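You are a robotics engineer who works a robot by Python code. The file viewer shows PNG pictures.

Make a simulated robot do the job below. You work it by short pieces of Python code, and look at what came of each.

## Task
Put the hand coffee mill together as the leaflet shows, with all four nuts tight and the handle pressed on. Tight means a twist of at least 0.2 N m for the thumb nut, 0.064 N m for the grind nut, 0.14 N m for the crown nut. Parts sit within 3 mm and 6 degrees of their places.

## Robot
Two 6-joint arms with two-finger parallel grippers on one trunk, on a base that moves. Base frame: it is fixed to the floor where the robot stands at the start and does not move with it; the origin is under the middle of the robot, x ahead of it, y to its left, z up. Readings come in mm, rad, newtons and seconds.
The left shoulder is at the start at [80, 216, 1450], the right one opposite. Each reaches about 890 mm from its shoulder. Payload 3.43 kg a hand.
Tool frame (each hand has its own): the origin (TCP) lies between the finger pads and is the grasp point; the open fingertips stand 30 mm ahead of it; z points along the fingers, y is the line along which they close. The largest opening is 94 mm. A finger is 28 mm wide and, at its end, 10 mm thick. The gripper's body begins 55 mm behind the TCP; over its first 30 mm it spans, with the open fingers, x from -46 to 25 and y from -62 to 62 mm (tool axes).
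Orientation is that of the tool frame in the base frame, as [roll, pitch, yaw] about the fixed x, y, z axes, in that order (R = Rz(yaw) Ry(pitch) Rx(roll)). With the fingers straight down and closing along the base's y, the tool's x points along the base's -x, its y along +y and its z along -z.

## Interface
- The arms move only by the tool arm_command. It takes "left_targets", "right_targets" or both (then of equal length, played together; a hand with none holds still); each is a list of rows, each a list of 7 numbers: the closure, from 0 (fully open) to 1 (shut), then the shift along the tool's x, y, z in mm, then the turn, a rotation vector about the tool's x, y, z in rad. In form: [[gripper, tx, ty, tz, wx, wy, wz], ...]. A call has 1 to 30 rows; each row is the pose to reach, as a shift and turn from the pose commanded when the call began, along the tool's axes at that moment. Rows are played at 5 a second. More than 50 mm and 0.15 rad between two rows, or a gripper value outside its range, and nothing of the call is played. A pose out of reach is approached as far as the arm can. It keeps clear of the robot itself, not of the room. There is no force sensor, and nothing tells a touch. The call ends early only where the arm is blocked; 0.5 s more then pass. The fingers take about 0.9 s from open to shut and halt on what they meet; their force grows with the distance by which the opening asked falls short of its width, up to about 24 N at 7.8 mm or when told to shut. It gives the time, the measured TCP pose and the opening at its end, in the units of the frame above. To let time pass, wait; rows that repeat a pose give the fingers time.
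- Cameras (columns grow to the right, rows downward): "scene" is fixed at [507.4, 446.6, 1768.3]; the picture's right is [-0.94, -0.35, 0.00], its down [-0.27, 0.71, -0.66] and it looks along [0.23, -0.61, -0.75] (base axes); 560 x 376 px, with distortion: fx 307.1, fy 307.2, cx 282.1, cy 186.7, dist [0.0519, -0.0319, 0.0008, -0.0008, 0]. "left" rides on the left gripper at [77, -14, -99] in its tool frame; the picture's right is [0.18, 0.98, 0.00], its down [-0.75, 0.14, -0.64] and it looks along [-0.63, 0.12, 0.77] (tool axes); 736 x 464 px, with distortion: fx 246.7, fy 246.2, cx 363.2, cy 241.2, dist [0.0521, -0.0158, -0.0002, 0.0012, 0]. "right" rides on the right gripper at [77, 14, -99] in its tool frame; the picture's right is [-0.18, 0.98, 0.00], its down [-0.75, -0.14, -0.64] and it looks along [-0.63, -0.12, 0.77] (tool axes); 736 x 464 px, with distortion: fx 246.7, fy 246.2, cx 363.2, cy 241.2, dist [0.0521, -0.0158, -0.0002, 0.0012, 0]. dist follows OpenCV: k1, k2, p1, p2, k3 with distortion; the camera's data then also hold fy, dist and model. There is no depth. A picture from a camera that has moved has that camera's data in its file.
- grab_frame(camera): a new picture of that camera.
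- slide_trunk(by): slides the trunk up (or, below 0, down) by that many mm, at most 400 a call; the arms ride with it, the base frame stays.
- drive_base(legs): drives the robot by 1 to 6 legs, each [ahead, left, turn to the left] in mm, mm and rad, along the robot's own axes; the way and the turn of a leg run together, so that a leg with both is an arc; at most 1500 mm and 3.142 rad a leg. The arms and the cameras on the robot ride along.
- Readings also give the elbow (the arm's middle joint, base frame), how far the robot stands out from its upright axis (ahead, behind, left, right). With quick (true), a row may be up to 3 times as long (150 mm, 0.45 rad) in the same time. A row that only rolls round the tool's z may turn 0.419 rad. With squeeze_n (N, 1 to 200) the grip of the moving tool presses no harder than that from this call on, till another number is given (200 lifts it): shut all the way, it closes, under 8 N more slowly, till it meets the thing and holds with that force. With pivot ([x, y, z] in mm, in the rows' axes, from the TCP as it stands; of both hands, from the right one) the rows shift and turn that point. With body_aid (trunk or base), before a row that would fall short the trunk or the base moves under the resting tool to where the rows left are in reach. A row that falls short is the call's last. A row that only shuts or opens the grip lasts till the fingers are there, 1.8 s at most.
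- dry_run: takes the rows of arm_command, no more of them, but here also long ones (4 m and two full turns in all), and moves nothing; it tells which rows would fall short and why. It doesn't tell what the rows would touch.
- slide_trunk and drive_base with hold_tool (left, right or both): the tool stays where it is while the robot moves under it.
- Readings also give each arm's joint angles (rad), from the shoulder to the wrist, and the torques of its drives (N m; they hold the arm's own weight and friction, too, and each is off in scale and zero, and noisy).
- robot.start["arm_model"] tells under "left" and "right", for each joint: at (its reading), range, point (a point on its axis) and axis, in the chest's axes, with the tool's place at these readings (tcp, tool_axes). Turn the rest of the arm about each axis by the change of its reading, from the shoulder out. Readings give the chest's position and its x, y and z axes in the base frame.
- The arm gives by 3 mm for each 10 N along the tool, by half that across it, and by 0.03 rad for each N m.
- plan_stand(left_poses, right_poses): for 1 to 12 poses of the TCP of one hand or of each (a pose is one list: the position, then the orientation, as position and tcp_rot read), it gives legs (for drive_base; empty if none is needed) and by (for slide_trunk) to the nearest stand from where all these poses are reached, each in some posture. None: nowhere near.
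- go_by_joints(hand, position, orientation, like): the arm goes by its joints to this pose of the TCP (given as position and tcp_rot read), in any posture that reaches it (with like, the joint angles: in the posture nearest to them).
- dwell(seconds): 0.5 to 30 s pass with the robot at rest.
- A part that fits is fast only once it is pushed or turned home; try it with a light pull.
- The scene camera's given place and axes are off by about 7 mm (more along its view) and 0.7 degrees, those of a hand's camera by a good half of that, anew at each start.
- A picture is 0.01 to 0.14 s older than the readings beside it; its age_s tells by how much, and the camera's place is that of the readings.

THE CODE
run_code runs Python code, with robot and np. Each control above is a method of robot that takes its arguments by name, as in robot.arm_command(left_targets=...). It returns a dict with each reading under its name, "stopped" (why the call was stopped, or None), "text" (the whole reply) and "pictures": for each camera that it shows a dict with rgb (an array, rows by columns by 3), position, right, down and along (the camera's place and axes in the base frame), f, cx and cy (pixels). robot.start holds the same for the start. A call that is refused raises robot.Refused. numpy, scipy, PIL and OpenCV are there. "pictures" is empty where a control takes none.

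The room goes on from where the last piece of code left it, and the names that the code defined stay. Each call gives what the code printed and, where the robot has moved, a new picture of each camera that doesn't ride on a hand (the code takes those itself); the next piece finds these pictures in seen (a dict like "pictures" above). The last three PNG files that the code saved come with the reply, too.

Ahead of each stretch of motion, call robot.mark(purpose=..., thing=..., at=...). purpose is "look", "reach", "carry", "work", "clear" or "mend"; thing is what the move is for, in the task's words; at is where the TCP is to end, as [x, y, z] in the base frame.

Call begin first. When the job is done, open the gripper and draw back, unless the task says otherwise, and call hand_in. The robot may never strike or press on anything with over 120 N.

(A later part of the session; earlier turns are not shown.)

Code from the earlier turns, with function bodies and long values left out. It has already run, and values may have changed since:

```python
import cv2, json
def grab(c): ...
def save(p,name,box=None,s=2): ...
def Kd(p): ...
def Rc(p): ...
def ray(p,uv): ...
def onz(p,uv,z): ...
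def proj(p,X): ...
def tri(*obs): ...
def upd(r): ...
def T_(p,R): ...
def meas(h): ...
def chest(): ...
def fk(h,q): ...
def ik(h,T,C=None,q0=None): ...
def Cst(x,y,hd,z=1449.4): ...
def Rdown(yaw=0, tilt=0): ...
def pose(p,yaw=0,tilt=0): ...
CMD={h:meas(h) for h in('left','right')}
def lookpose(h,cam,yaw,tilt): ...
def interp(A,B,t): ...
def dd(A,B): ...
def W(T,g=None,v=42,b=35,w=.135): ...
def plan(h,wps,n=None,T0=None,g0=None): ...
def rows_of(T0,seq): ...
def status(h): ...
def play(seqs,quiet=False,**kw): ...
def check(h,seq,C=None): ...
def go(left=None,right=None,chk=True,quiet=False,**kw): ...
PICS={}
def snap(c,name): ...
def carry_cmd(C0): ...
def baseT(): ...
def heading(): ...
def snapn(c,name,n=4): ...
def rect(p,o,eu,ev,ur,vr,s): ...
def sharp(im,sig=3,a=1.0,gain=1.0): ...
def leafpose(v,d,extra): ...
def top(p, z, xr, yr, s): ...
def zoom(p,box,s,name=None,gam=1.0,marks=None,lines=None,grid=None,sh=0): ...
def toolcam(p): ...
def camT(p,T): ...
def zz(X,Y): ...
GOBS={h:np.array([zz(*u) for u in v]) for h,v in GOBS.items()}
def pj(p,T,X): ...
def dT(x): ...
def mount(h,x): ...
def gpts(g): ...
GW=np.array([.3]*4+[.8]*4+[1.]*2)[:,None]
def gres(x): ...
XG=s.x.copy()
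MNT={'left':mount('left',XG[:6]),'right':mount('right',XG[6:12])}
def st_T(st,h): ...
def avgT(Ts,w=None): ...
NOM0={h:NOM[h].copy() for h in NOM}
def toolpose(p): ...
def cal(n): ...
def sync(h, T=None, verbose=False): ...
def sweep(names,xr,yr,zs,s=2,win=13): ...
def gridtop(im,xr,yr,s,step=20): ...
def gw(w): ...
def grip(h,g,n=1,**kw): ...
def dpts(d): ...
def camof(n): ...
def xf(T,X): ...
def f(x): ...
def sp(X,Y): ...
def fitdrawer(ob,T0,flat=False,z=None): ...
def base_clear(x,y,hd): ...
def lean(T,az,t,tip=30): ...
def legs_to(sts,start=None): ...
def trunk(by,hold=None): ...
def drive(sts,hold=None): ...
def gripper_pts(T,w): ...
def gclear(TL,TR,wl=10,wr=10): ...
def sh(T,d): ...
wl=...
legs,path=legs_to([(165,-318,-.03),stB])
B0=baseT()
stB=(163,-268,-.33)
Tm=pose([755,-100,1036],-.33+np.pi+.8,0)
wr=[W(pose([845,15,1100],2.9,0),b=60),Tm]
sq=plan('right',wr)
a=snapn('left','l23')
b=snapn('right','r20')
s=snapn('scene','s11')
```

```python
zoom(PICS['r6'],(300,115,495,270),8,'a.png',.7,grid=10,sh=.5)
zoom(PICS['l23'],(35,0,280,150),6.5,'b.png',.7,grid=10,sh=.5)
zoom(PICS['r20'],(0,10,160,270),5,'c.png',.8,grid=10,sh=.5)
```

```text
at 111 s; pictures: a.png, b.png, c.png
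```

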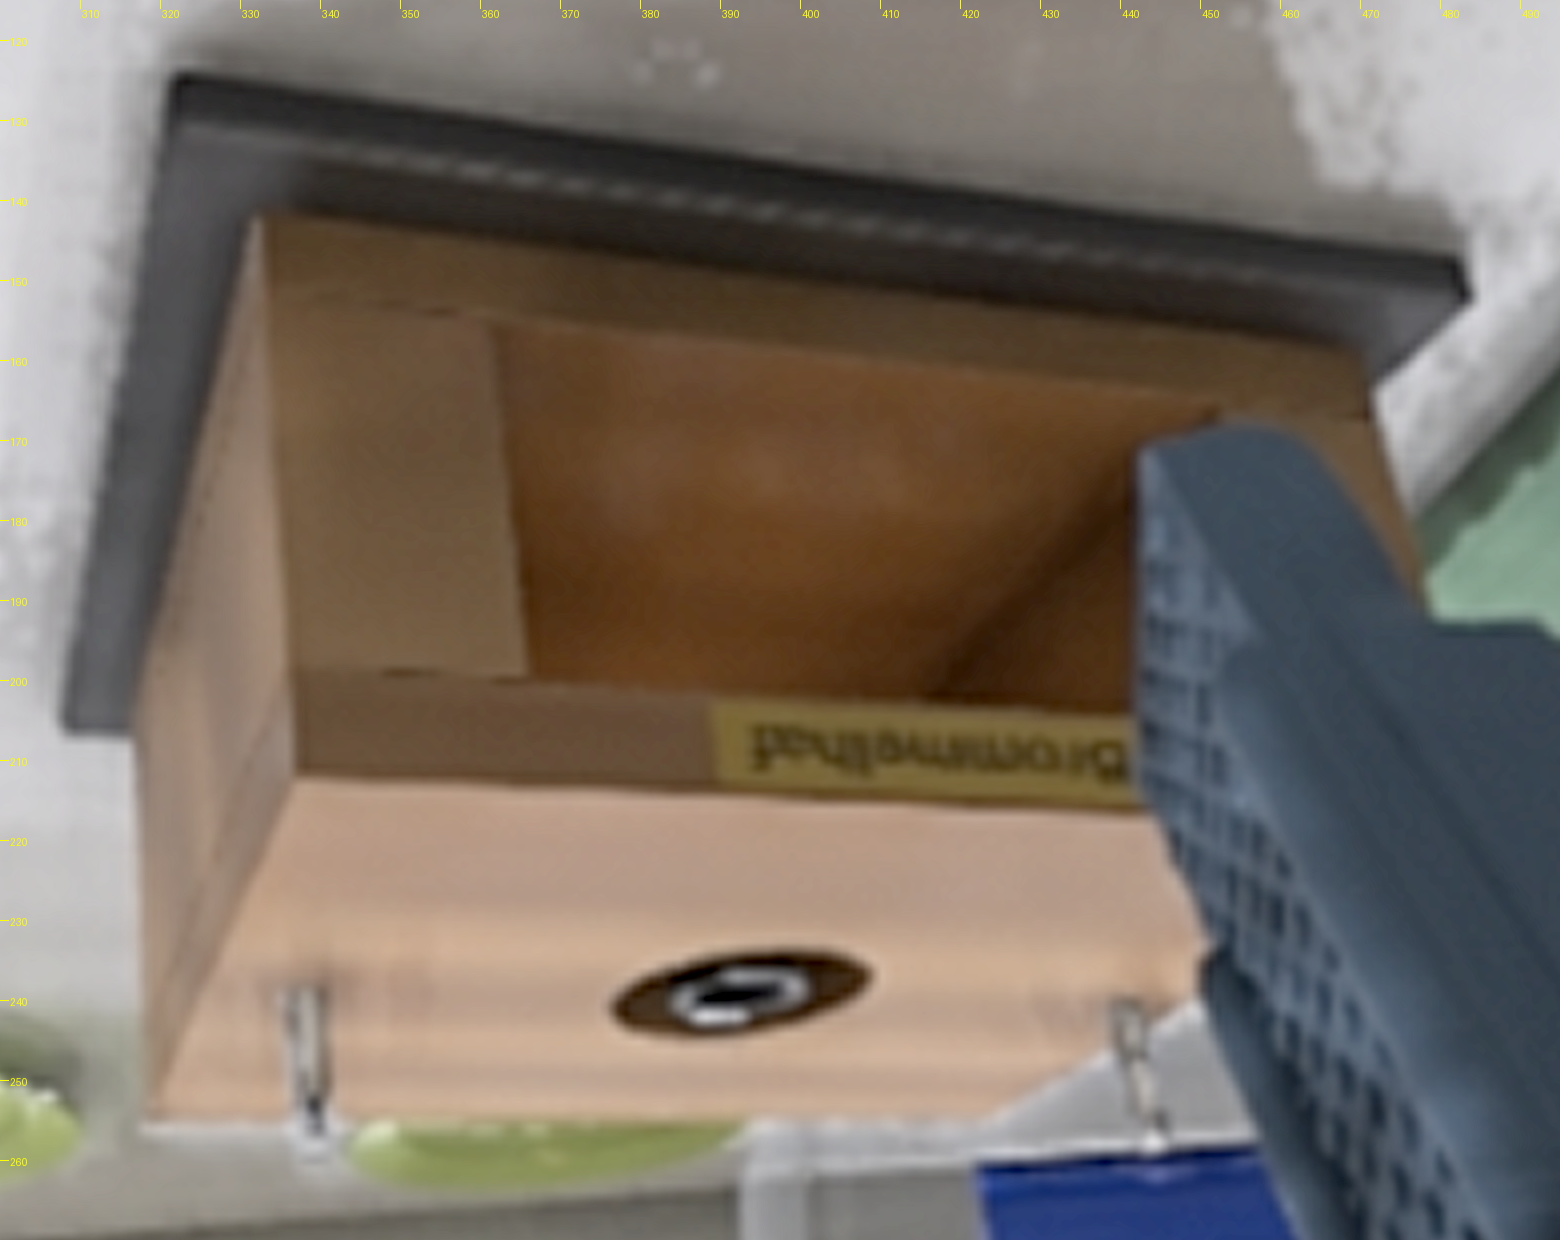

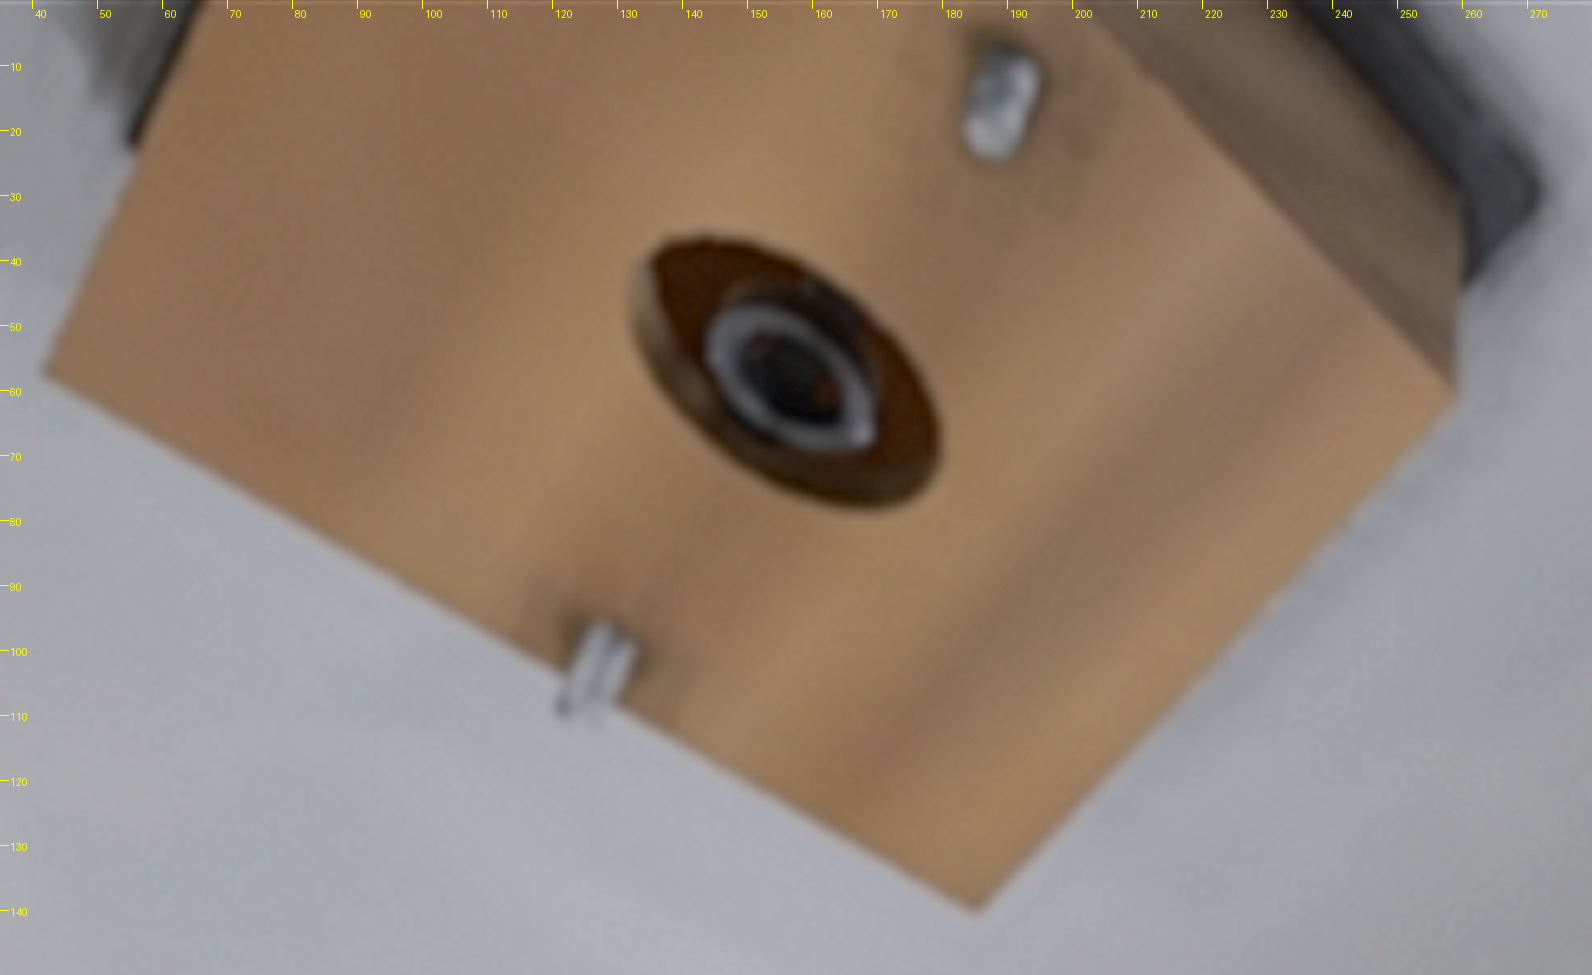

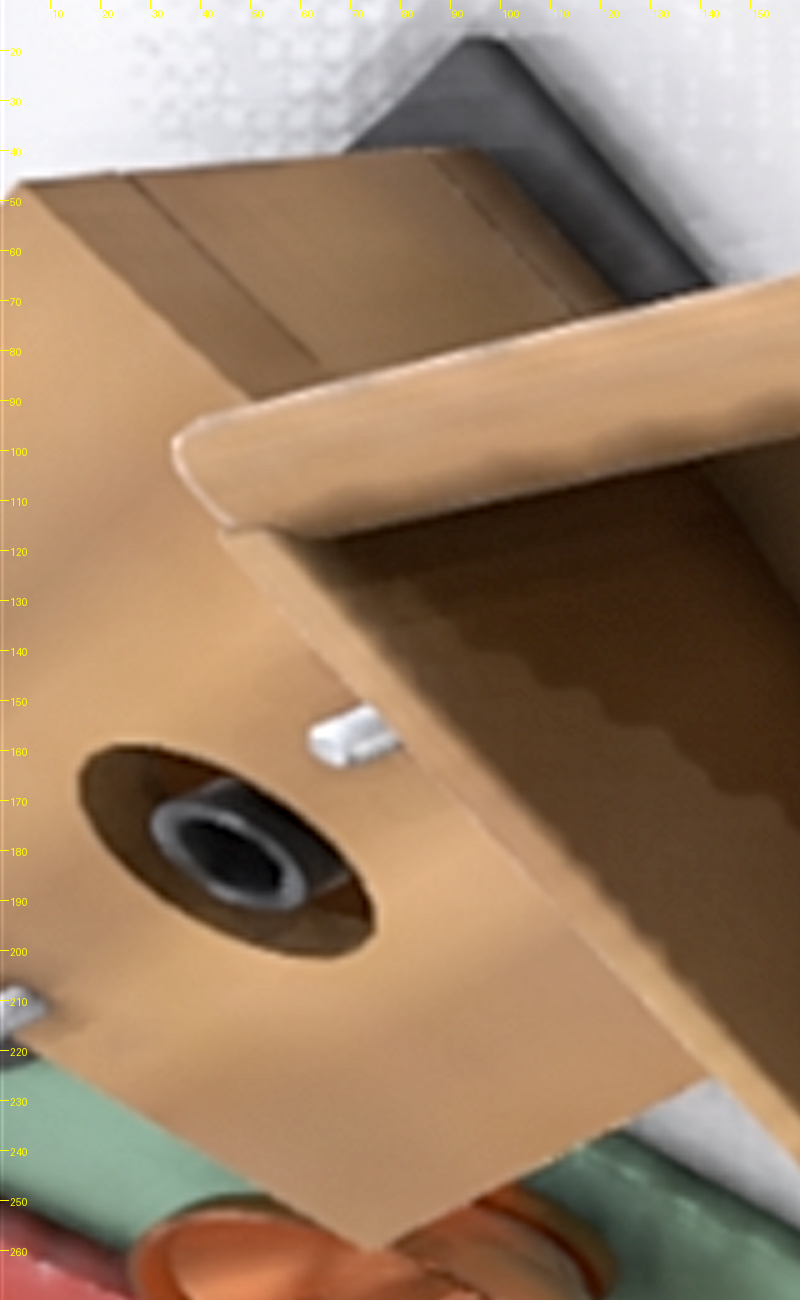

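```python
from scipy.ndimage import map_coordinates,gaussian_filter1d,spline_filter
import scipy.sparse as sps, scipy.sparse.linalg as spl
PV={};PRI={};OBS={}
def par(n,v,sig=None):
    PV[n]=np.atleast_1d(np.array(v,float));PRI[n]=(PV[n].copy(),np.broadcast_to(np.array(1e3 if sig is None else sig,float),PV[n].shape).copy())
class Tr:
    def __init__(s,d): s.d=d;s.k=set()
    def __getitem__(s,k): s.k.add(k);return s.d[k]
for i,h in enumerate(('left','right')):
    par('m_'+h,np.zeros(6),[2.8]*3+[4.5]*3);PV['m_'+h]=XG[6*i:6*i+6].copy()
par('m_scene',np.zeros(6),[6,6,8,9,9,9]);par('grip',XG[12:22],[50,50,50,50,1,.7,50,50,50,.5]);PRI['grip'][0][[4,5,9]]=[14,30,46.9]
def rv2R(v):
    t=np.sqrt(v@v);K=np.array([[0,-v[2],v[1]],[v[2],0,-v[0]],[-v[1],v[0],0]])
    return np.eye(3)+K+K@K/2 if t<1e-6 else np.eye(3)+np.sin(t)/t*K+(1-np.cos(t))/t/t*K@K
def dT(x): return T_(x[:3],rv2R(np.asarray(x[3:6])/1000))
def mount(h,x): return T_(NOM0[h][:3,3]+x[:3],rv2R(x[3:6]/1000)@NOM0[h][:3,:3])
TP0={}
def tool(P,n,h=None):
    p=PICS[n];h=h or p['cam'];key=p.get('same',{}).get(h,n+h[0])
    if key not in TP0:
        own=(h==p['cam']);TP0[key]=toolpose(p) if own else st_T(p['st'],h)
        par('d_'+key,np.zeros(6),[.6]*3+[1.5]*3 if own else [.8]*3+[2]*3)
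    return TP0[key]@dT(P['d_'+key])
def camP(P,n):
    p=PICS[n]
    if p['cam']=='scene': return T_(p['position'],Rc(p))@dT(P['m_scene'])
    return tool(P,n)@mount(p['cam'],P['m_'+p['cam']])
def cal(n): return camT(PICS[n],camP(PV,n))
def ores(o,P):
    C=camP(P,o['pic']);d=pj(PICS[o['pic']],C,o['fn'](P,C))-o['uv']
    return (d*o['w']).ravel() if o['nrm'] is None else (d*o['nrm']).sum(1)*o['w']
def solve(it=6,free=None,only=None,verbose=False):
    obs=[o for k,o in OBS.items() if only is None or only(k)]
    for o in obs:
        if 'keys' not in o: t=Tr(PV);ores(o,t);o['keys']=sorted(t.k)
    isfree=(lambda k:True) if free is None else free if callable(free) else (lambda k:k in free)
    obs=[o for o in obs if any(isfree(k) for k in o['keys'])]
    names=sorted({k for o in obs for k in o['keys'] if isfree(k)});off=dict(zip(names,np.cumsum([0]+[len(PV[k]) for k in names])));N=sum(len(PV[k]) for k in names)
    for _ in range(it):
        H=np.zeros((N,N));g=np.zeros(N)
        for o in obs:
            r=ores(o,PV);cols=[];J=[]
            for k in o['keys']:
                if k not in off: continue
                for i in range(len(PV[k])):
                    v=PV[k][i];PV[k][i]=v+1e-3;J.append((ores(o,PV)-r)/1e-3);PV[k][i]=v;cols.append(off[k]+i)
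            J=np.array(J).T;px=np.abs(r/np.mean(o['w']));wt=1/(1+(px/o.get('c',.7))**2)
            H[np.ix_(cols,cols)]+=J.T@(J*wt[:,None]);g[cols]+=J.T@(r*wt)
        for k in names:
            m,s_=PRI[k];ii=off[k]+np.arange(len(m));H[ii,ii]+=1/s_**2;g[ii]+=(PV[k]-m)/s_**2
        dx=-np.linalg.solve(H,g)
        for k in names: PV[k]=PV[k]+dx[off[k]:off[k]+len(PV[k])]
        if np.abs(dx).max()<.01: break
    Cv=np.sqrt(np.diag(np.linalg.inv(H)));SD.update({k:Cv[off[k]:off[k]+len(PV[k])] for k in names})
    for h in MNT: MNT[h]=mount(h,PV['m_'+h])
SD={}
def show(*ks):
    for k in ks: print(k,PV[k],'+-',SD.get(k))
def pobs(key,pic,fn,uv,sig=.7,c=3):
    OBS[key]=dict(pic=pic,fn=fn,uv=np.array(uv,float).reshape(-1,2),nrm=None,w=1/np.array(sig,float),c=c)
def gmask(n):
    p=PICS[n];m=np.zeros(p['rgb'].shape[:2],np.uint8);h=p['cam']
    if h=='scene': return m
    w=p['st'][h+'_width'];C=MNT[h]
    for s_ in(-1,1):
        for (z0,z1,t0,t1) in((30,10,10.5,10.5),(12,-45,17,23)):
            X=[[x,s_*(w/2+y),z] for x in(-14,14) for z,t in((z0,t0),(z1,t1)) for y in(0,t)]
            cv2.fillConvexPoly(m,cv2.convexHull(np.round(pj(p,C,X)).astype(np.int32)),1)
    poly={'left':[(178,261),(546,305),(596,382),(640,464),(30,464),(113,340),(92,315),(120,272),(150,245)],'right':[(186,313),(530,275),(558,257),(582,287),(582,362),(645,464),(103,464),(140,385),(160,330),(185,300)]}[h]
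    cv2.fillPoly(m,[np.array(poly,np.int32)],1)
    return cv2.dilate(m,np.ones((5,5),np.uint8))
SPL={}
def spl_of(n):
    if n not in SPL:
        if len(SPL)>30: SPL.pop(next(iter(SPL)))
        SPL[n]=([spline_filter(PICS[n]['rgb'][...,c].astype(np.float32),3,mode='nearest') for c in range(3)],gmask(n))
    return SPL[n]
EDG={}
def edge(key,pic,curve,t0=0,t1=1,R=2.5,sig=.2,neff=3,ming=3.,pol=None,mask=True,excl=None):
    EDG[key]=dict(pic=pic,curve=curve,t0=t0,t1=t1,R=R,sig=sig,neff=neff,ming=ming,pol=pol,mask=mask,excl=excl);measure(key)
def measure(key,R=None):
    e=EDG[key];n=e['pic'];p=PICS[n];C=camP(PV,n);cv=e['curve'];R=R or e['R'];OBS.pop(key,None)
    u=pj(p,C,cv(PV,C,np.linspace(e['t0'],e['t1'],24)));Lp=np.linalg.norm(np.diff(u,axis=0),axis=1).sum()
    ts=np.linspace(e['t0'],e['t1'],int(np.clip(Lp/1.5,6,50)))
    X=cv(PV,C,ts);u=pj(p,C,X);dt=1e-3*(e['t1']-e['t0']);tg=pj(p,C,cv(PV,C,ts+dt))-u;tg/=np.linalg.norm(tg,axis=1)[:,None];nr=np.c_[-tg[:,1],tg[:,0]]
    ch,mk=spl_of(n);Hh,Ww=mk.shape;Y=(X-C[:3,3])@C[:3,:3]
    ok=(u[:,0]>3)&(u[:,0]<Ww-4)&(u[:,1]>3)&(u[:,1]<Hh-4)&(Y[:,2]>0)&(np.hypot(Y[:,0],Y[:,1])<1.9*Y[:,2])
    if e['mask']: ok&=mk[np.clip(u[:,1].round().astype(int),0,Hh-1),np.clip(u[:,0].round().astype(int),0,Ww-1)]==0
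    if e['excl'] is not None:
        for pl in e['excl']: ok&=np.array([cv2.pointPolygonTest(np.array(pl,np.float32),(float(a),float(b)),False)<0 for a,b in u])
    ss=np.arange(-R-1.5,R+1.51,.125)
    Q=u[:,None,None]+nr[:,None,None]*ss[None,:,None,None]+tg[:,None,None]*np.array([-.7,0,.7])[None,None,:,None]
    V=np.stack([map_coordinates(c,[Q[...,1],Q[...,0]],order=3,prefilter=False,mode='nearest').mean(2) for c in ch],-1)
    Gd=gaussian_filter1d(V,3,axis=1,order=1,mode='nearest')*8
    Gm=np.linalg.norm(Gd,axis=2)/np.sqrt(3) if e['pol'] is None else np.maximum(Gd@np.array(e['pol'],float),0)
    pk=np.zeros_like(Gm,bool);pk[:,1:-1]=(Gm[:,1:-1]>Gm[:,:-2])&(Gm[:,1:-1]>=Gm[:,2:]);pk&=(np.abs(ss)<=R)
    sc=Gm*pk*np.exp(-.5*(ss/(R*.8))**2);j=sc.argmax(1);ii=np.arange(len(j));ok&=(sc.max(1)>0)&(Gm[ii,j]>e['ming'])
    j=np.clip(j,1,len(ss)-2);a,b,c=Gm[ii,j-1],Gm[ii,j],Gm[ii,j+1];so=ss[j]+.125*.5*(a-c)/np.minimum(a-2*b+c,-1e-9)
    if ok.sum()<3: return
    tk=ts[ok]
    OBS[key]=dict(pic=n,fn=lambda P,C:cv(P,C,tk),uv=(u+nr*so[:,None])[ok],nrm=nr[ok],w=np.sqrt(e['neff']/len(ts))/e['sig'],c=.5)
def refit(pref,free=None,Rs=(None,1.5),only=None):
    pf=tuple([pref] if isinstance(pref,str) else pref)
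    for R in Rs:
        for k in EDG:
            if k.startswith(pf): measure(k,R)
        solve(free=free,only=only)
def report(pref):
    out=[]
    for k,o in OBS.items():
        if k.startswith(pref):
            r=ores(o,PV)/np.mean(o['w']);out.append(f"{k}:{len(r)} {np.median(r):+.2f}/{np.std(r):.2f}")
    print(' | '.join(out))
def view(pic,pref='',box=None,s=None,name='a.png',gam=.75,extra=None,pad=14):
    C=camP(PV,pic);p=PICS[pic];A=[];B=[]
    for k,o in OBS.items():
        if o['pic']==pic and k.startswith(pref): A+=list(pj(p,C,o['fn'](PV,C)));B+=list(o['uv'])
    E=[] if extra is None else list(pj(p,C,np.vstack(extra)))
    if box is None: 
        al=np.array(A+E);box=(*np.maximum(al.min(0)-pad,0),*np.minimum(al.max(0)+pad,p['rgb'].shape[1::-1]))
    s=s or min(12,1400/(box[2]-box[0]),1000/(box[3]-box[1]))
    return zoom(p,box,s,name,gam,lines=[A,B,E],grid=10)
def line(F,A,B): return lambda P,C,t: xf(F(P),np.array(A(P))[None]*(1-t[:,None])+np.array(B(P))[None]*t[:,None])
def circ(F,r,z,c=None):
    # t = angle measured from the side that faces the camera
    def f(P,C,t):
        T=F(P);c0=np.zeros(2) if c is None else np.array(c(P));k=(C[:3,3]-T[:3,3])@T[:3,:3];a=np.arctan2(k[1]-c0[1],k[0]-c0[0])+t;rr=r(P)
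        return xf(T,np.c_[c0[0]+rr*np.cos(a),c0[1]+rr*np.sin(a),np.full(len(t),z(P))])
    return f
def sil(F,r,z0,z1,side,c=None):
    def f(P,C,t):
        T=F(P);c0=np.zeros(2) if c is None else np.array(c(P));k=((C[:3,3]-T[:3,3])@T[:3,:3])[:2]-c0;rr=r(P);a=np.arctan2(k[1],k[0])+side*np.arccos(min(1,rr/np.linalg.norm(k)))
        return xf(T,np.c_[np.full(len(t),c0[0]+rr*np.cos(a)),np.full(len(t),c0[1]+rr*np.sin(a)),z0(P)+(z1(P)-z0(P))*t])
    return f
def V(n,i,k=1,b=0): return lambda P:P[n][i]*k+b
def K_(v): return lambda P:v
def Rz(a): return np.array([[np.cos(a),-np.sin(a),0],[np.sin(a),np.cos(a),0],[0,0,1.]])
# gripper features
for h in('left','right'):
    n=h[0]+'2';pobs('grip_'+h,n,(lambda n:lambda P,C:xf(tool(P,n),gpts(P['grip'])))(n),GOBS[h],GW)
# housing: pose (x,y,z top,yaw mrad); sizes
par('H',[750,-450,935,-330]);par('Hs',[67,80,78,49,14,66,75,90,85],None)  # a,b,height,open half width,open top,open bottom,plate a,plate b,plate bottom
par('Hb',[17,9.5,6.5,0,62,20,3])  # hole r, boss ro, ri, boss z, stud v, stud h, stud r
HF=lambda P:T_(P['H'][:3],Rz(P['H'][3]/1000))
def HP(k):
    def f(P):
        a,b,Ht,ow,o1,o2,a2,b2,H2=P['Hs']
        return dict(FR=[-a,-b,0],FL=[-a,b,0],BR=[a,-b,0],BL=[a,b,0],fr=[-a,-b,-Ht],fl=[-a,b,-Ht],br=[a,-b,-Ht],bl=[a,b,-Ht],OR=[-a,-ow,-o1],OL=[-a,ow,-o1],or_=[-a,-ow,-o2],ol=[-a,ow,-o2],pr=[-a2,-b2,-H2],pl=[-a2,b2,-H2])[k]
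    return f
def hpts(n,d,sig=1):
    ks=list(d);pobs('Hp_'+n,n,lambda P,C:xf(HF(P),[HP(k)(P) for k in ks]),[d[k] for k in ks],sig)
hpts('r6',dict(FR=(336.8,211.8),BR=(318.5,255.3),BL=(423,255.3),fr=(332.7,141.7),fl=(470.3,158.7),OR=(366,199.5),or_=(361.3,155),ol=(452.5,165.3),pr=(321.5,123.7),pl=(482,147)))
hpts('l23',dict(FR=(41,57.5),BR=(185.3,140.3),BL=(259.5,60.5)))
hpts('r20',dict(BR=(4,46.5),br=(96,39),FL=(74.5,260)))
hpts('l3',dict(BR=(232.5,20),BL=(412.5,70)));hpts('l2',dict(BL=(471,62)))
hpts('s0',dict(BL=(279.5,152.3),BR=(303,132.7),FL=(304.5,166.7),FR=(328,146)))
for k in OBS: OBS[k]['c']=20
solve(10);show('H','Hs','m_left','m_right','m_scene');report('H')
```

```text
H [ 755.05 -450.68  934.36 -324.29] +- [0.66 0.49 0.98 3.01]
Hs [64.66 79.63 74.85 52.12 14.1  62.99 73.31 90.64 85.35] +- [0.32 0.36 0.86 0.67 1.19 1.08 1.45 0.91 1.56]
m_left [-4.42  1.85  4.52 -0.22 -3.47 -0.68] +- [0.63 0.27 0.83 1.26 2.78 1.71]
m_right [ 1.2   0.11  1.61 -1.34  2.87 -2.44] +- [0.65 0.33 0.84 1.38 2.71 1.94]
m_scene [-0.46  0.44 -1.6  -0.13 -1.44 -1.89] +- [5.28 5.28 7.72 4.45 4.5  8.33]
Hp_r6:20 +0.00/0.34 | Hp_l23:6 +0.08/0.22 | Hp_r20:6 +0.02/0.24 | Hp_l3:4 +0.12/0.20 | Hp_l2:2 -0.84/0.49 | Hp_s0:8 +0.04/0.37
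at 111 s; pictures: none, as the robot has not moved
```

```python
def hedges(n,names,**kw):
    for e in names.split():
        a,b=e.split('-');edge(f'He_{n}_{e}',n,line(HF,HP(a),HP(b)),.06,.94,**kw)
def hcirc(n,boss=True):
    edge(f'He_{n}_hole',n,circ(HF,V('Hb',0),K_(0)),-np.pi,np.pi,neff=6)
hedges('r6','FR-FL BR-BL FR-BR FL-BL fr-fl fr-FR OR-or_ OR-OL or_-ol br-BR')
hedges('l23','FR-BR BR-BL BL-FL FR-FL')
DEX=[(30,92),(330,25),(360,300),(195,320),(35,112)]
hedges('r20','FL-BL BR-br',excl=[DEX]);hedges('r20','FR-FL FR-BR br-fr',excl=[DEX])
hedges('l3','BR-BL BL-FL FR-BR');hedges('l2','BR-BL BL-FL')
hedges('s11','FR-FL BR-BL FR-BR FL-BL',sig=.3)
for n in('r6','l23','r20'): hcirc(n)
for k in list(OBS):
    if k.startswith('Hp_'): OBS[k]['w']=np.array(1/1.5);OBS[k]['c']=3
refit('He_');show('H','Hs','Hb','m_left','m_right');report('He_')
view('r6','He_',name='a.png');view('l23','He_',name='b.png');view('r20','He_',name='c.png')
```

```text
H [ 755.32 -451.36  934.65 -327.39] +- [0.5  0.36 0.77 1.61]
Hs [64.72 79.65 75.22 51.9  13.67 64.7  73.76 90.55 85.31] +- [0.12 0.15 0.29 0.2  0.2  0.28 1.93 1.23 1.98]
Hb [19.55  9.5   6.5   0.   62.   20.    3.  ] +- [   0.06 1000.   1000.   1000.   1000.   1000.   1000.  ]
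m_left [-4.27  1.73  4.47 -0.74 -4.19 -1.36] +- [0.45 0.22 0.75 1.08 2.06 1.41]
m_right [ 1.34  0.28  1.54 -0.81  2.56 -1.25] +- [0.46 0.25 0.76 1.08 1.5  1.5 ]
He_r6_FR-FL:32 +0.10/0.14 | He_r6_BR-BL:50 +0.06/0.57 | He_r6_FR-BR:26 +0.03/0.30 | He_r6_FL-BL:20 -0.18/0.49 | He_r6_fr-fl:50 -0.02/0.12 | He_r6_fr-FR:41 -0.11/0.21 | He_r6_OR-or_:27 -0.01/0.13 | He_r6_OR-OL:38 -0.01/0.22 | He_r6_or_-ol:50 +0.02/0.11 | He_r6_br-BR:29 -0.02/0.16 | He_l23_FR-BR:50 +0.08/0.13 | He_l23_BR-BL:50 +0.07/0.12 | He_l23_BL-FL:23 -0.22/0.15 | He_l23_FR-FL:21 +0.03/0.19 | He_r20_FL-BL:23 -0.10/0.20 | He_r20_BR-br:50 -0.15/0.32 | He_r20_FR-FL:28 +0.14/0.20 | He_r20_FR-BR:8 -0.10/0.14 | He_r20_br-fr:7 +0.00/0.09 | He_l3_BR-BL:50 +0.01/0.12 | He_l3_BL-FL:17 +0.15/0.17 | He_l2_BR-BL:33 +0.00/0.23 | He_l2_BL-FL:15 -0.02/0.08 | He_s11_FR-FL:18 +0.04/0.13 | He_s11_BR-BL:18 -0.09/0.10 | He_s11_FR-BR:16 -0.02/0.60 | He_s11_FL-BL:17 +0.06/0.11 | He_r6_hole:48 +0.18/0.17 | He_l23_hole:49 +0.02/0.19 | He_r20_hole:50 -0.06/0.23
at 111 s; pictures: a.png, b.png, c.png
```

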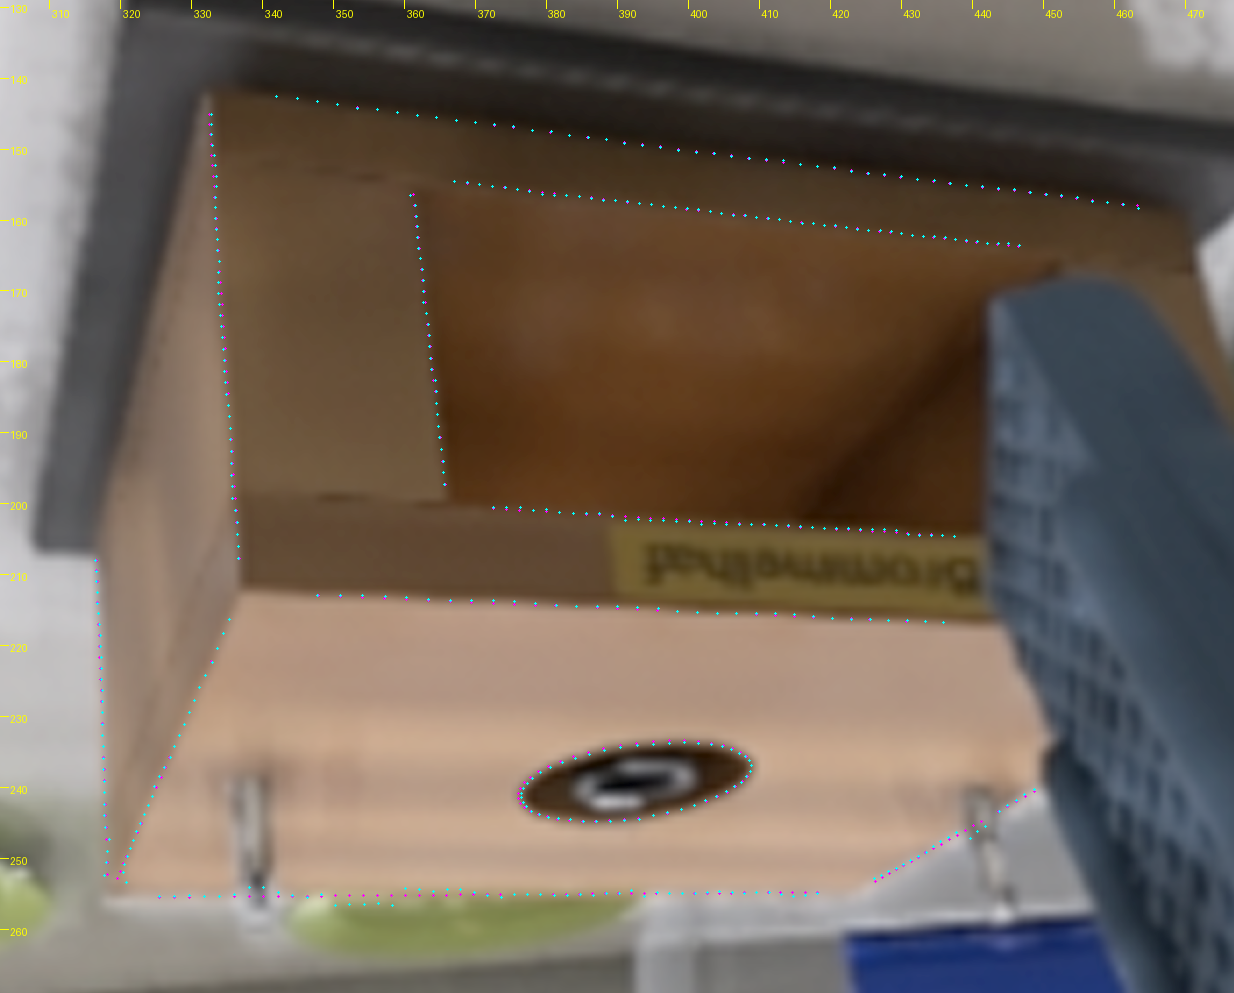

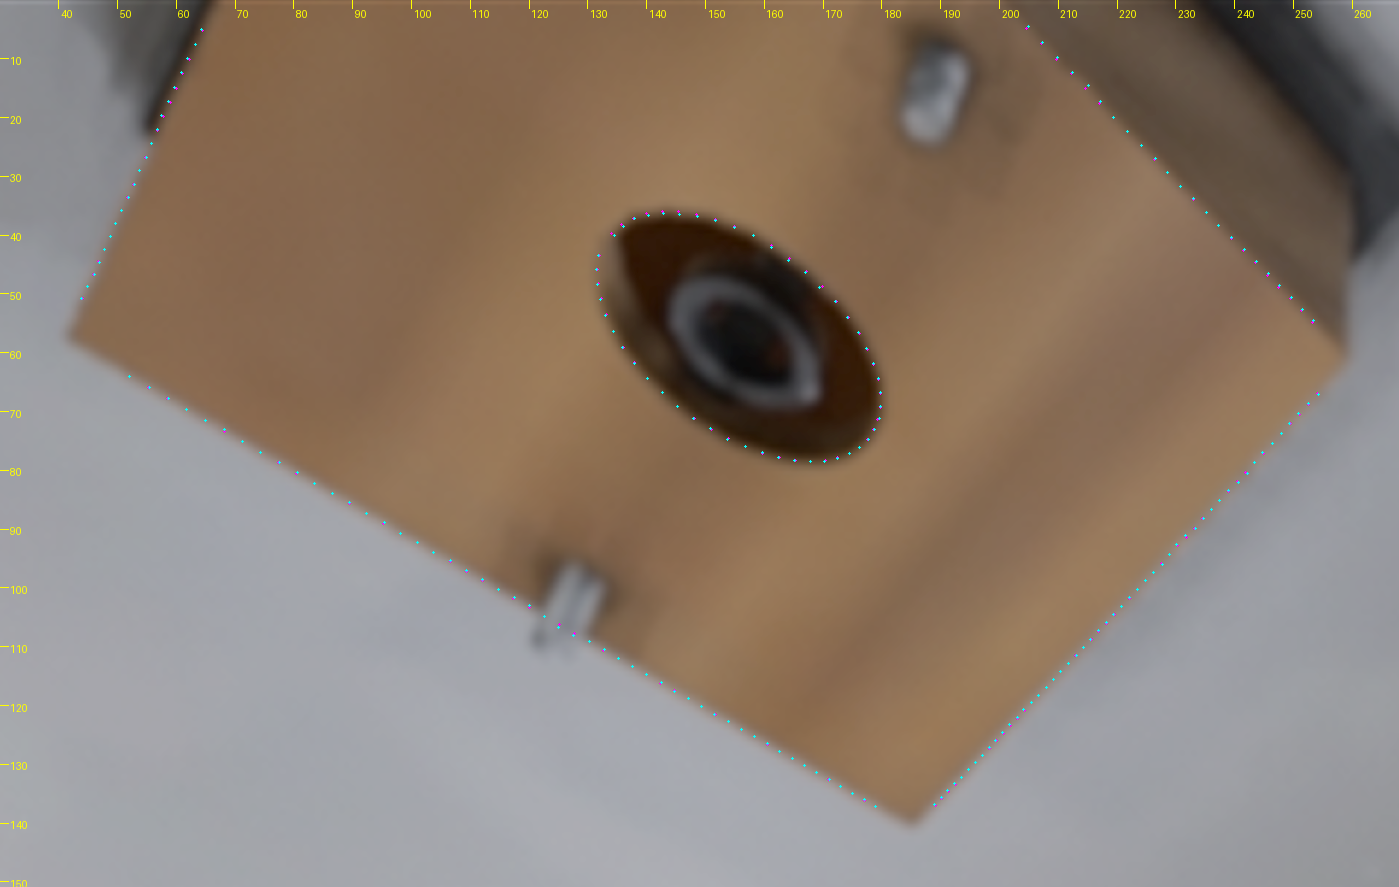

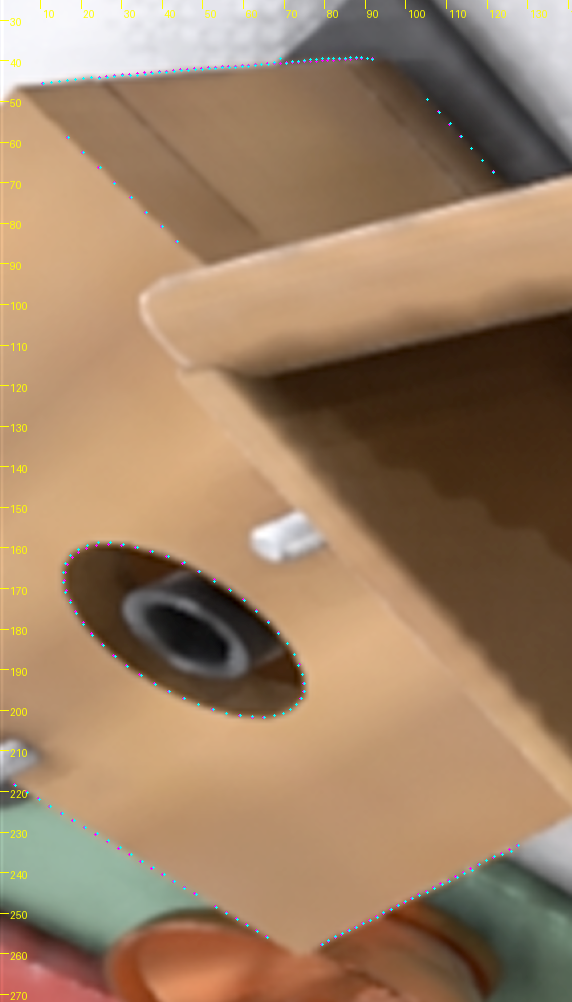

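```python
par('Ds',[114,50,9,119,100,46,4,8,4],[20]*9) # Wp,Hp,t,L,Wb,Hb,wall,rear wall,floor
def DP(k):
    def f(P):
        Wp,Hp,t,L,Wb,Hb,tw,tr,tf=P['Ds'];w=Wb/2
        return dict(A=[0,-Wp/2,Hp],B=[0,-Wp/2,0],C=[t,-Wp/2,Hp],G=[0,Wp/2,Hp],H=[0,Wp/2,0],J=[t,Wp/2,Hp],
          D=[L-tr,-w,Hb],E=[L-tr,w,Hb],d=[t,-w,Hb],e=[t,w,Hb],Di=[L-tr,-w+tw,Hb],Ei=[L-tr,w-tw,Hb],di=[t,-w+tw,Hb],ei=[t,w-tw,Hb],
          F=[L-tr,-w,0],f=[t,-w,0],I=[L-tr,w,0],i=[t,w,0],k=[t,w-tw,tf],K=[L-tr,w-tw,tf],m=[t,-w+tw,tf],RD=[L,-w,Hb],RE=[L,w,Hb],RF=[L,-w,0],RI=[L,w,0])[k]
    return f
TD0=T_([0,0,0],Rdown(np.pi,0)).T@T_([-34,47.5,-43],np.eye(3));TD0=T_(Rdown(np.pi,0).T@np.array([-34,47.5,-43]),Rdown(np.pi,0).T)
par('Dh',np.zeros(6),[20]*3+[100]*3);par('Dh1',np.zeros(6),[20]*3+[100]*3)
def DFh(n,k='Dh'): return lambda P: tool(P,n,'right')@TD0@dT(P[k])
PICS['l23']['same']={'right':'r20r'};PICS['l21']['same']={'right':'r19r'};tool(PV,'r19')
zoom(PICS['r20'],(20,15,400,325),4,'a.png',.7,grid=20,sh=.5)
zoom(PICS['l21'],(120,95,280,220),9,'b.png',.7,grid=10,sh=.5)
zoom(PICS['l23'],(0,135,100,250),8,'c.png',.7,grid=10,sh=.5)
```

```text
at 111 s; pictures: a.png, b.png, c.png
```

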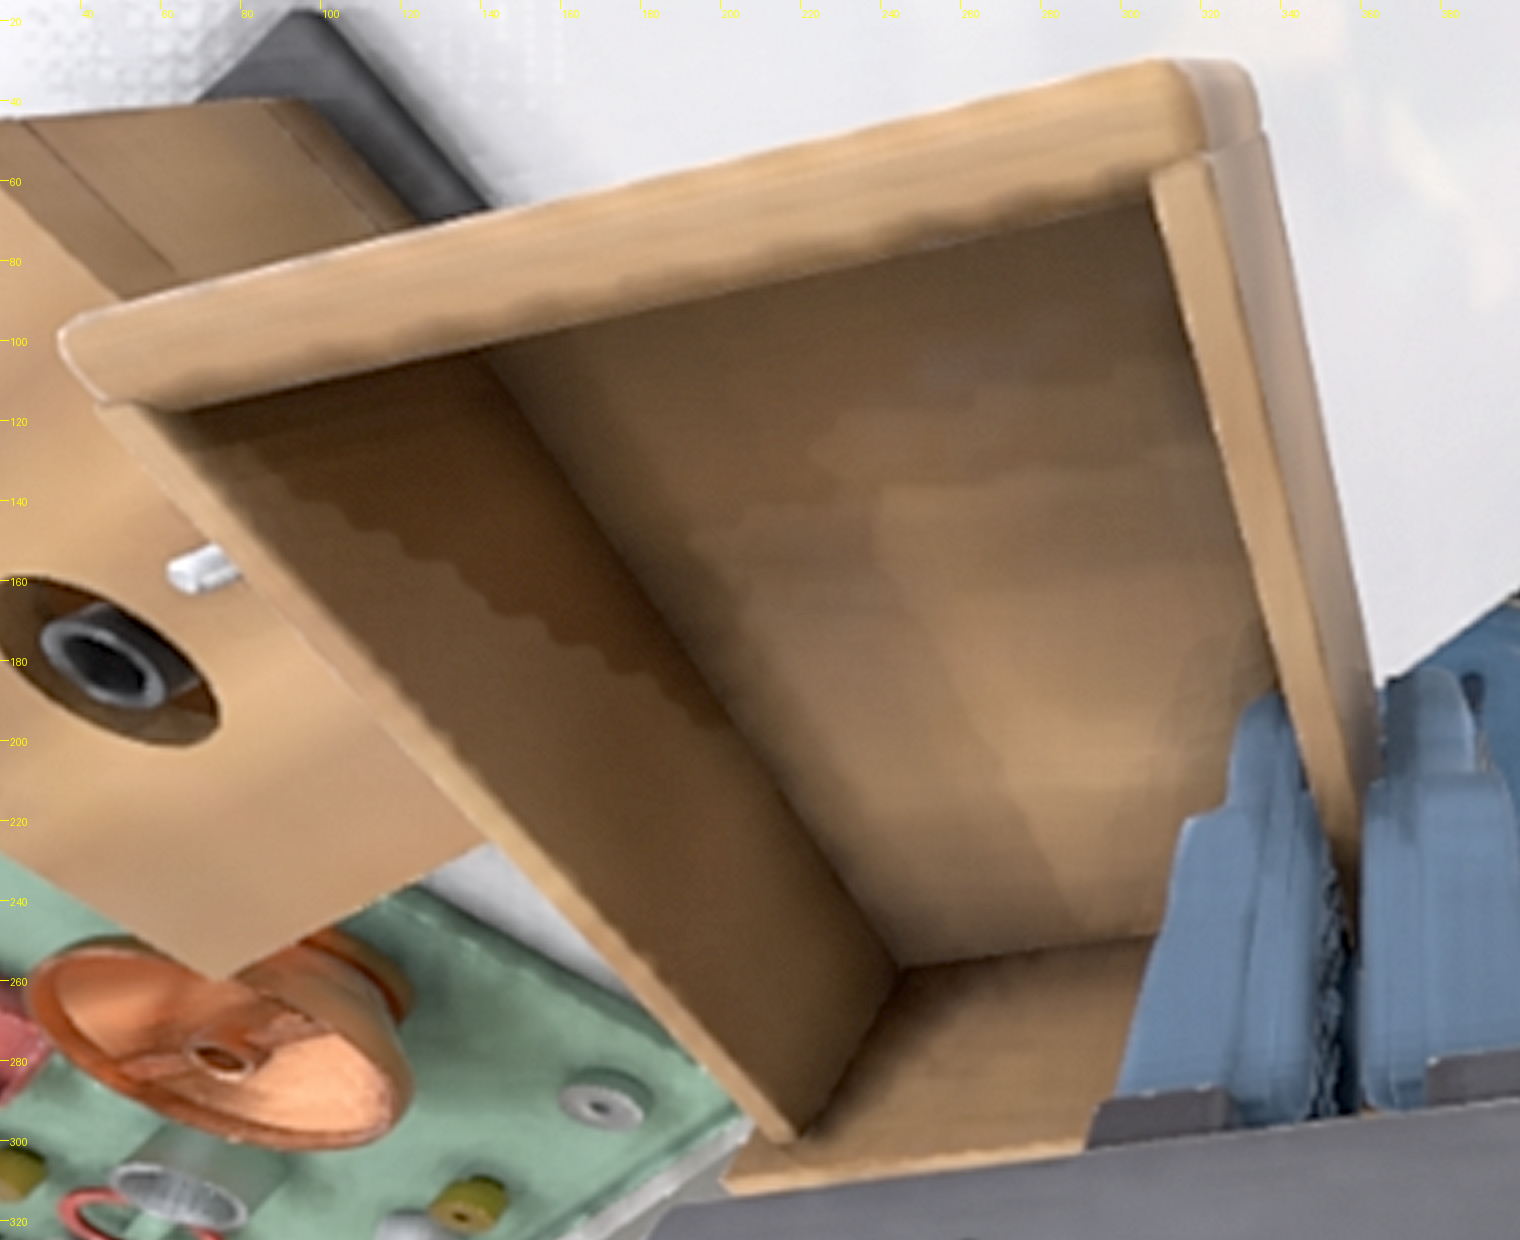

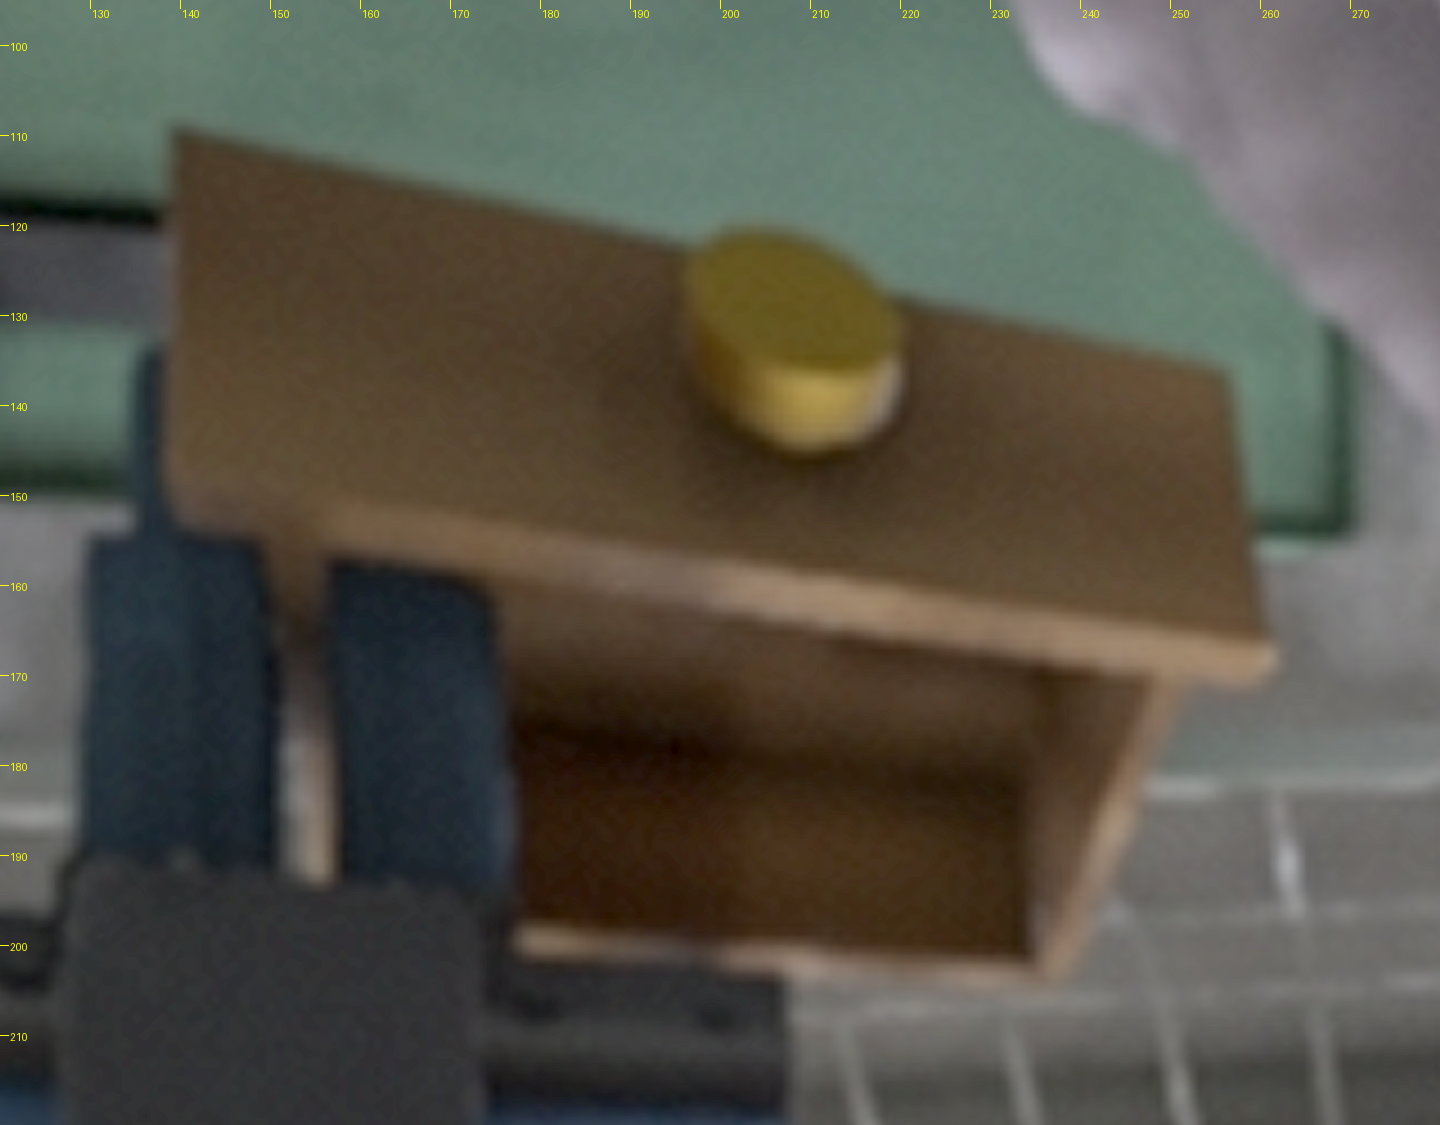

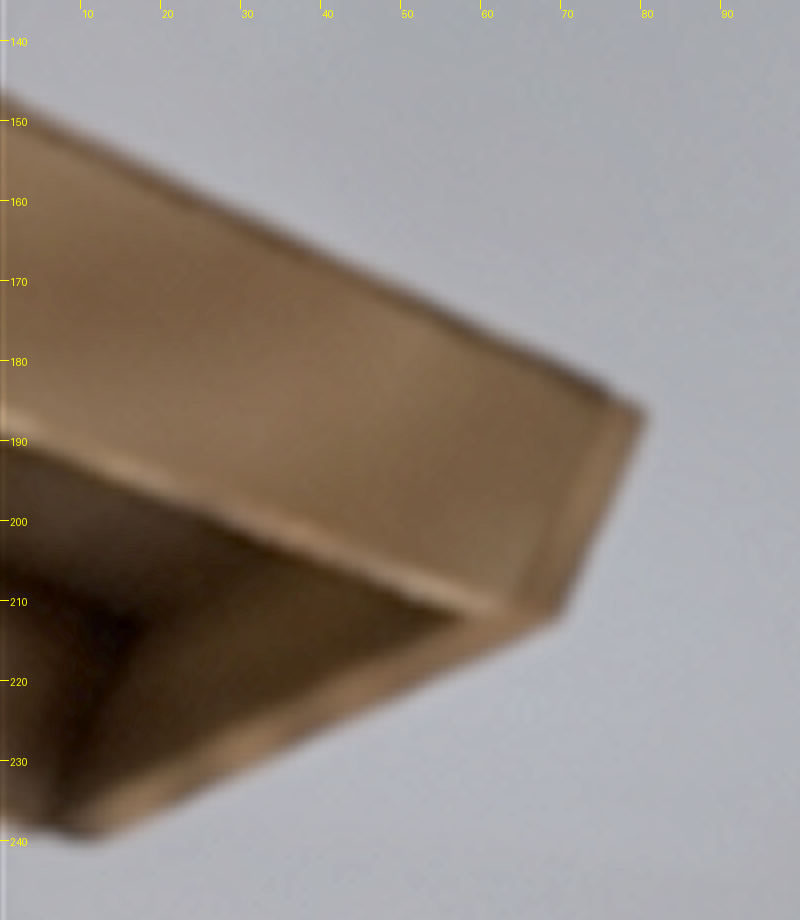

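```python
def dptsobs(n,F,d,sig=1.2):
    ks=list(d);pobs('Dp_'+n,n,lambda P,C:xf(F(P),[DP(k)(P) for k in ks]),[d[k] for k in ks],sig,c=10)
r20p=dict(E=(43.5,116.3),D=(322.8,57.8),Di=(307.8,60.5),F=(336.3,47.8),e=(216.5,301.5),k=(245.3,257),G=(202,313.3))
dptsobs('r20',DFh('r20'),r20p);dptsobs('r19',DFh('r19','Dh1'),r20p,2)
dptsobs('l21',DFh('l21','Dh1'),dict(B=(139,108.8),H=(256.5,136.5),G=(262,166.5),A=(138.5,147.5),Ei=(234.8,202)))
dptsobs('l23',DFh('l23'),dict(I=(76,184.5),E=(63,210.8)))
solve(8);show('Ds','Dh','Dh1');report('Dp')
def dedges(n,F,names,**kw):
    for e in names.split():
        a,b=e.split('-');edge(f'De_{n}_{e}',n,line(F,DP(a),DP(b)),.06,.94,**kw)
dedges('r20',DFh('r20'),'E-e Ei-ei Di-di D-d F-f k-K k-m');dedges('r19',DFh('r19','Dh1'),'E-e Ei-ei Di-di D-d F-f k-K k-m')
dedges('l21',DFh('l21','Dh1'),'B-H H-G A-G A-B C-J E-e');dedges('l23',DFh('l23'),'I-i Ei-ei')
refit('De_');show('Ds','Dh','Dh1','m_left','m_right','H');report('De_')
view('r20','De_',name='a.png');view('l21','De_',name='b.png');view('l23','De_',name='c.png')
```

```text
Ds [117.07  48.24   3.7  119.21 100.43  42.57   4.53   7.8    4.38] +- [ 1.11  1.3   1.17 14.15  0.91  1.46  0.43 14.15  1.88]
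Dh [ -3.35   0.62   0.91 -18.46  -8.43  -9.34] +- [ 0.99  0.74  1.55 12.02  6.47  3.7 ]
Dh1 [ -3.29   1.18  -0.08 -12.86 -10.98 -10.12] +- [ 1.06  0.7   1.51 10.38  9.14  4.75]
Dp_r20:14 +0.15/0.42 | Dp_r19:14 +0.04/0.57 | Dp_l21:10 +0.10/0.48 | Dp_l23:4 +0.72/0.56
Ds [116.33  49.02   0.58 118.05 101.3   43.49   4.46   8.96   4.59] +- [ 0.34  0.31  0.31 14.14  0.33  0.31  0.06 14.14  0.35]
Dh [ -1.6    0.47   0.43 -28.43  -2.52  -6.13] +- [0.51 0.29 0.72 2.13 2.57 2.35]
Dh1 [ -0.9    0.74  -1.73 -18.9  -26.62  -3.89] +- [0.5  0.29 0.73 2.07 3.21 2.33]
m_left [-4.91  1.78  5.15 -0.67 -3.5  -1.39] +- [0.4  0.21 0.69 1.02 1.83 1.33]
m_right [ 0.62  0.24  2.18 -0.74  4.34 -0.77] +- [0.41 0.25 0.7  1.04 1.42 1.43]
H [ 756.07 -451.31  933.65 -327.04] +- [0.45 0.35 0.73 1.59]
De_r20_E-e:47 -0.10/0.42 | De_r20_Ei-ei:50 +0.02/0.23 | De_r20_Di-di:23 +0.11/0.38 | De_r20_D-d:22 -0.17/0.25 | De_r20_F-f:30 -0.06/0.14 | De_r20_k-K:46 +0.00/0.15 | De_r20_k-m:12 +0.18/0.61 | De_r19_E-e:20 -0.19/0.80 | De_r19_Ei-ei:18 +0.54/0.88 | De_r19_Di-di:22 -0.07/0.39 | De_r19_D-d:30 -0.11/0.43 | De_r19_F-f:31 +0.25/0.23 | De_r19_k-K:42 +0.26/0.85 | De_r19_k-m:18 +0.12/0.35 | De_l21_B-H:42 +0.05/0.22 | De_l21_H-G:18 -0.10/0.19 | De_l21_A-G:46 -0.13/0.14 | De_l21_A-B:22 +0.08/0.72 | De_l21_C-J:46 +0.18/0.14 | De_l21_E-e:22 -0.37/0.35 | De_l23_I-i:28 +0.09/0.17 | De_l23_Ei-ei:20 +0.07/0.08
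at 111 s; pictures: a.png, b.png, c.png
```

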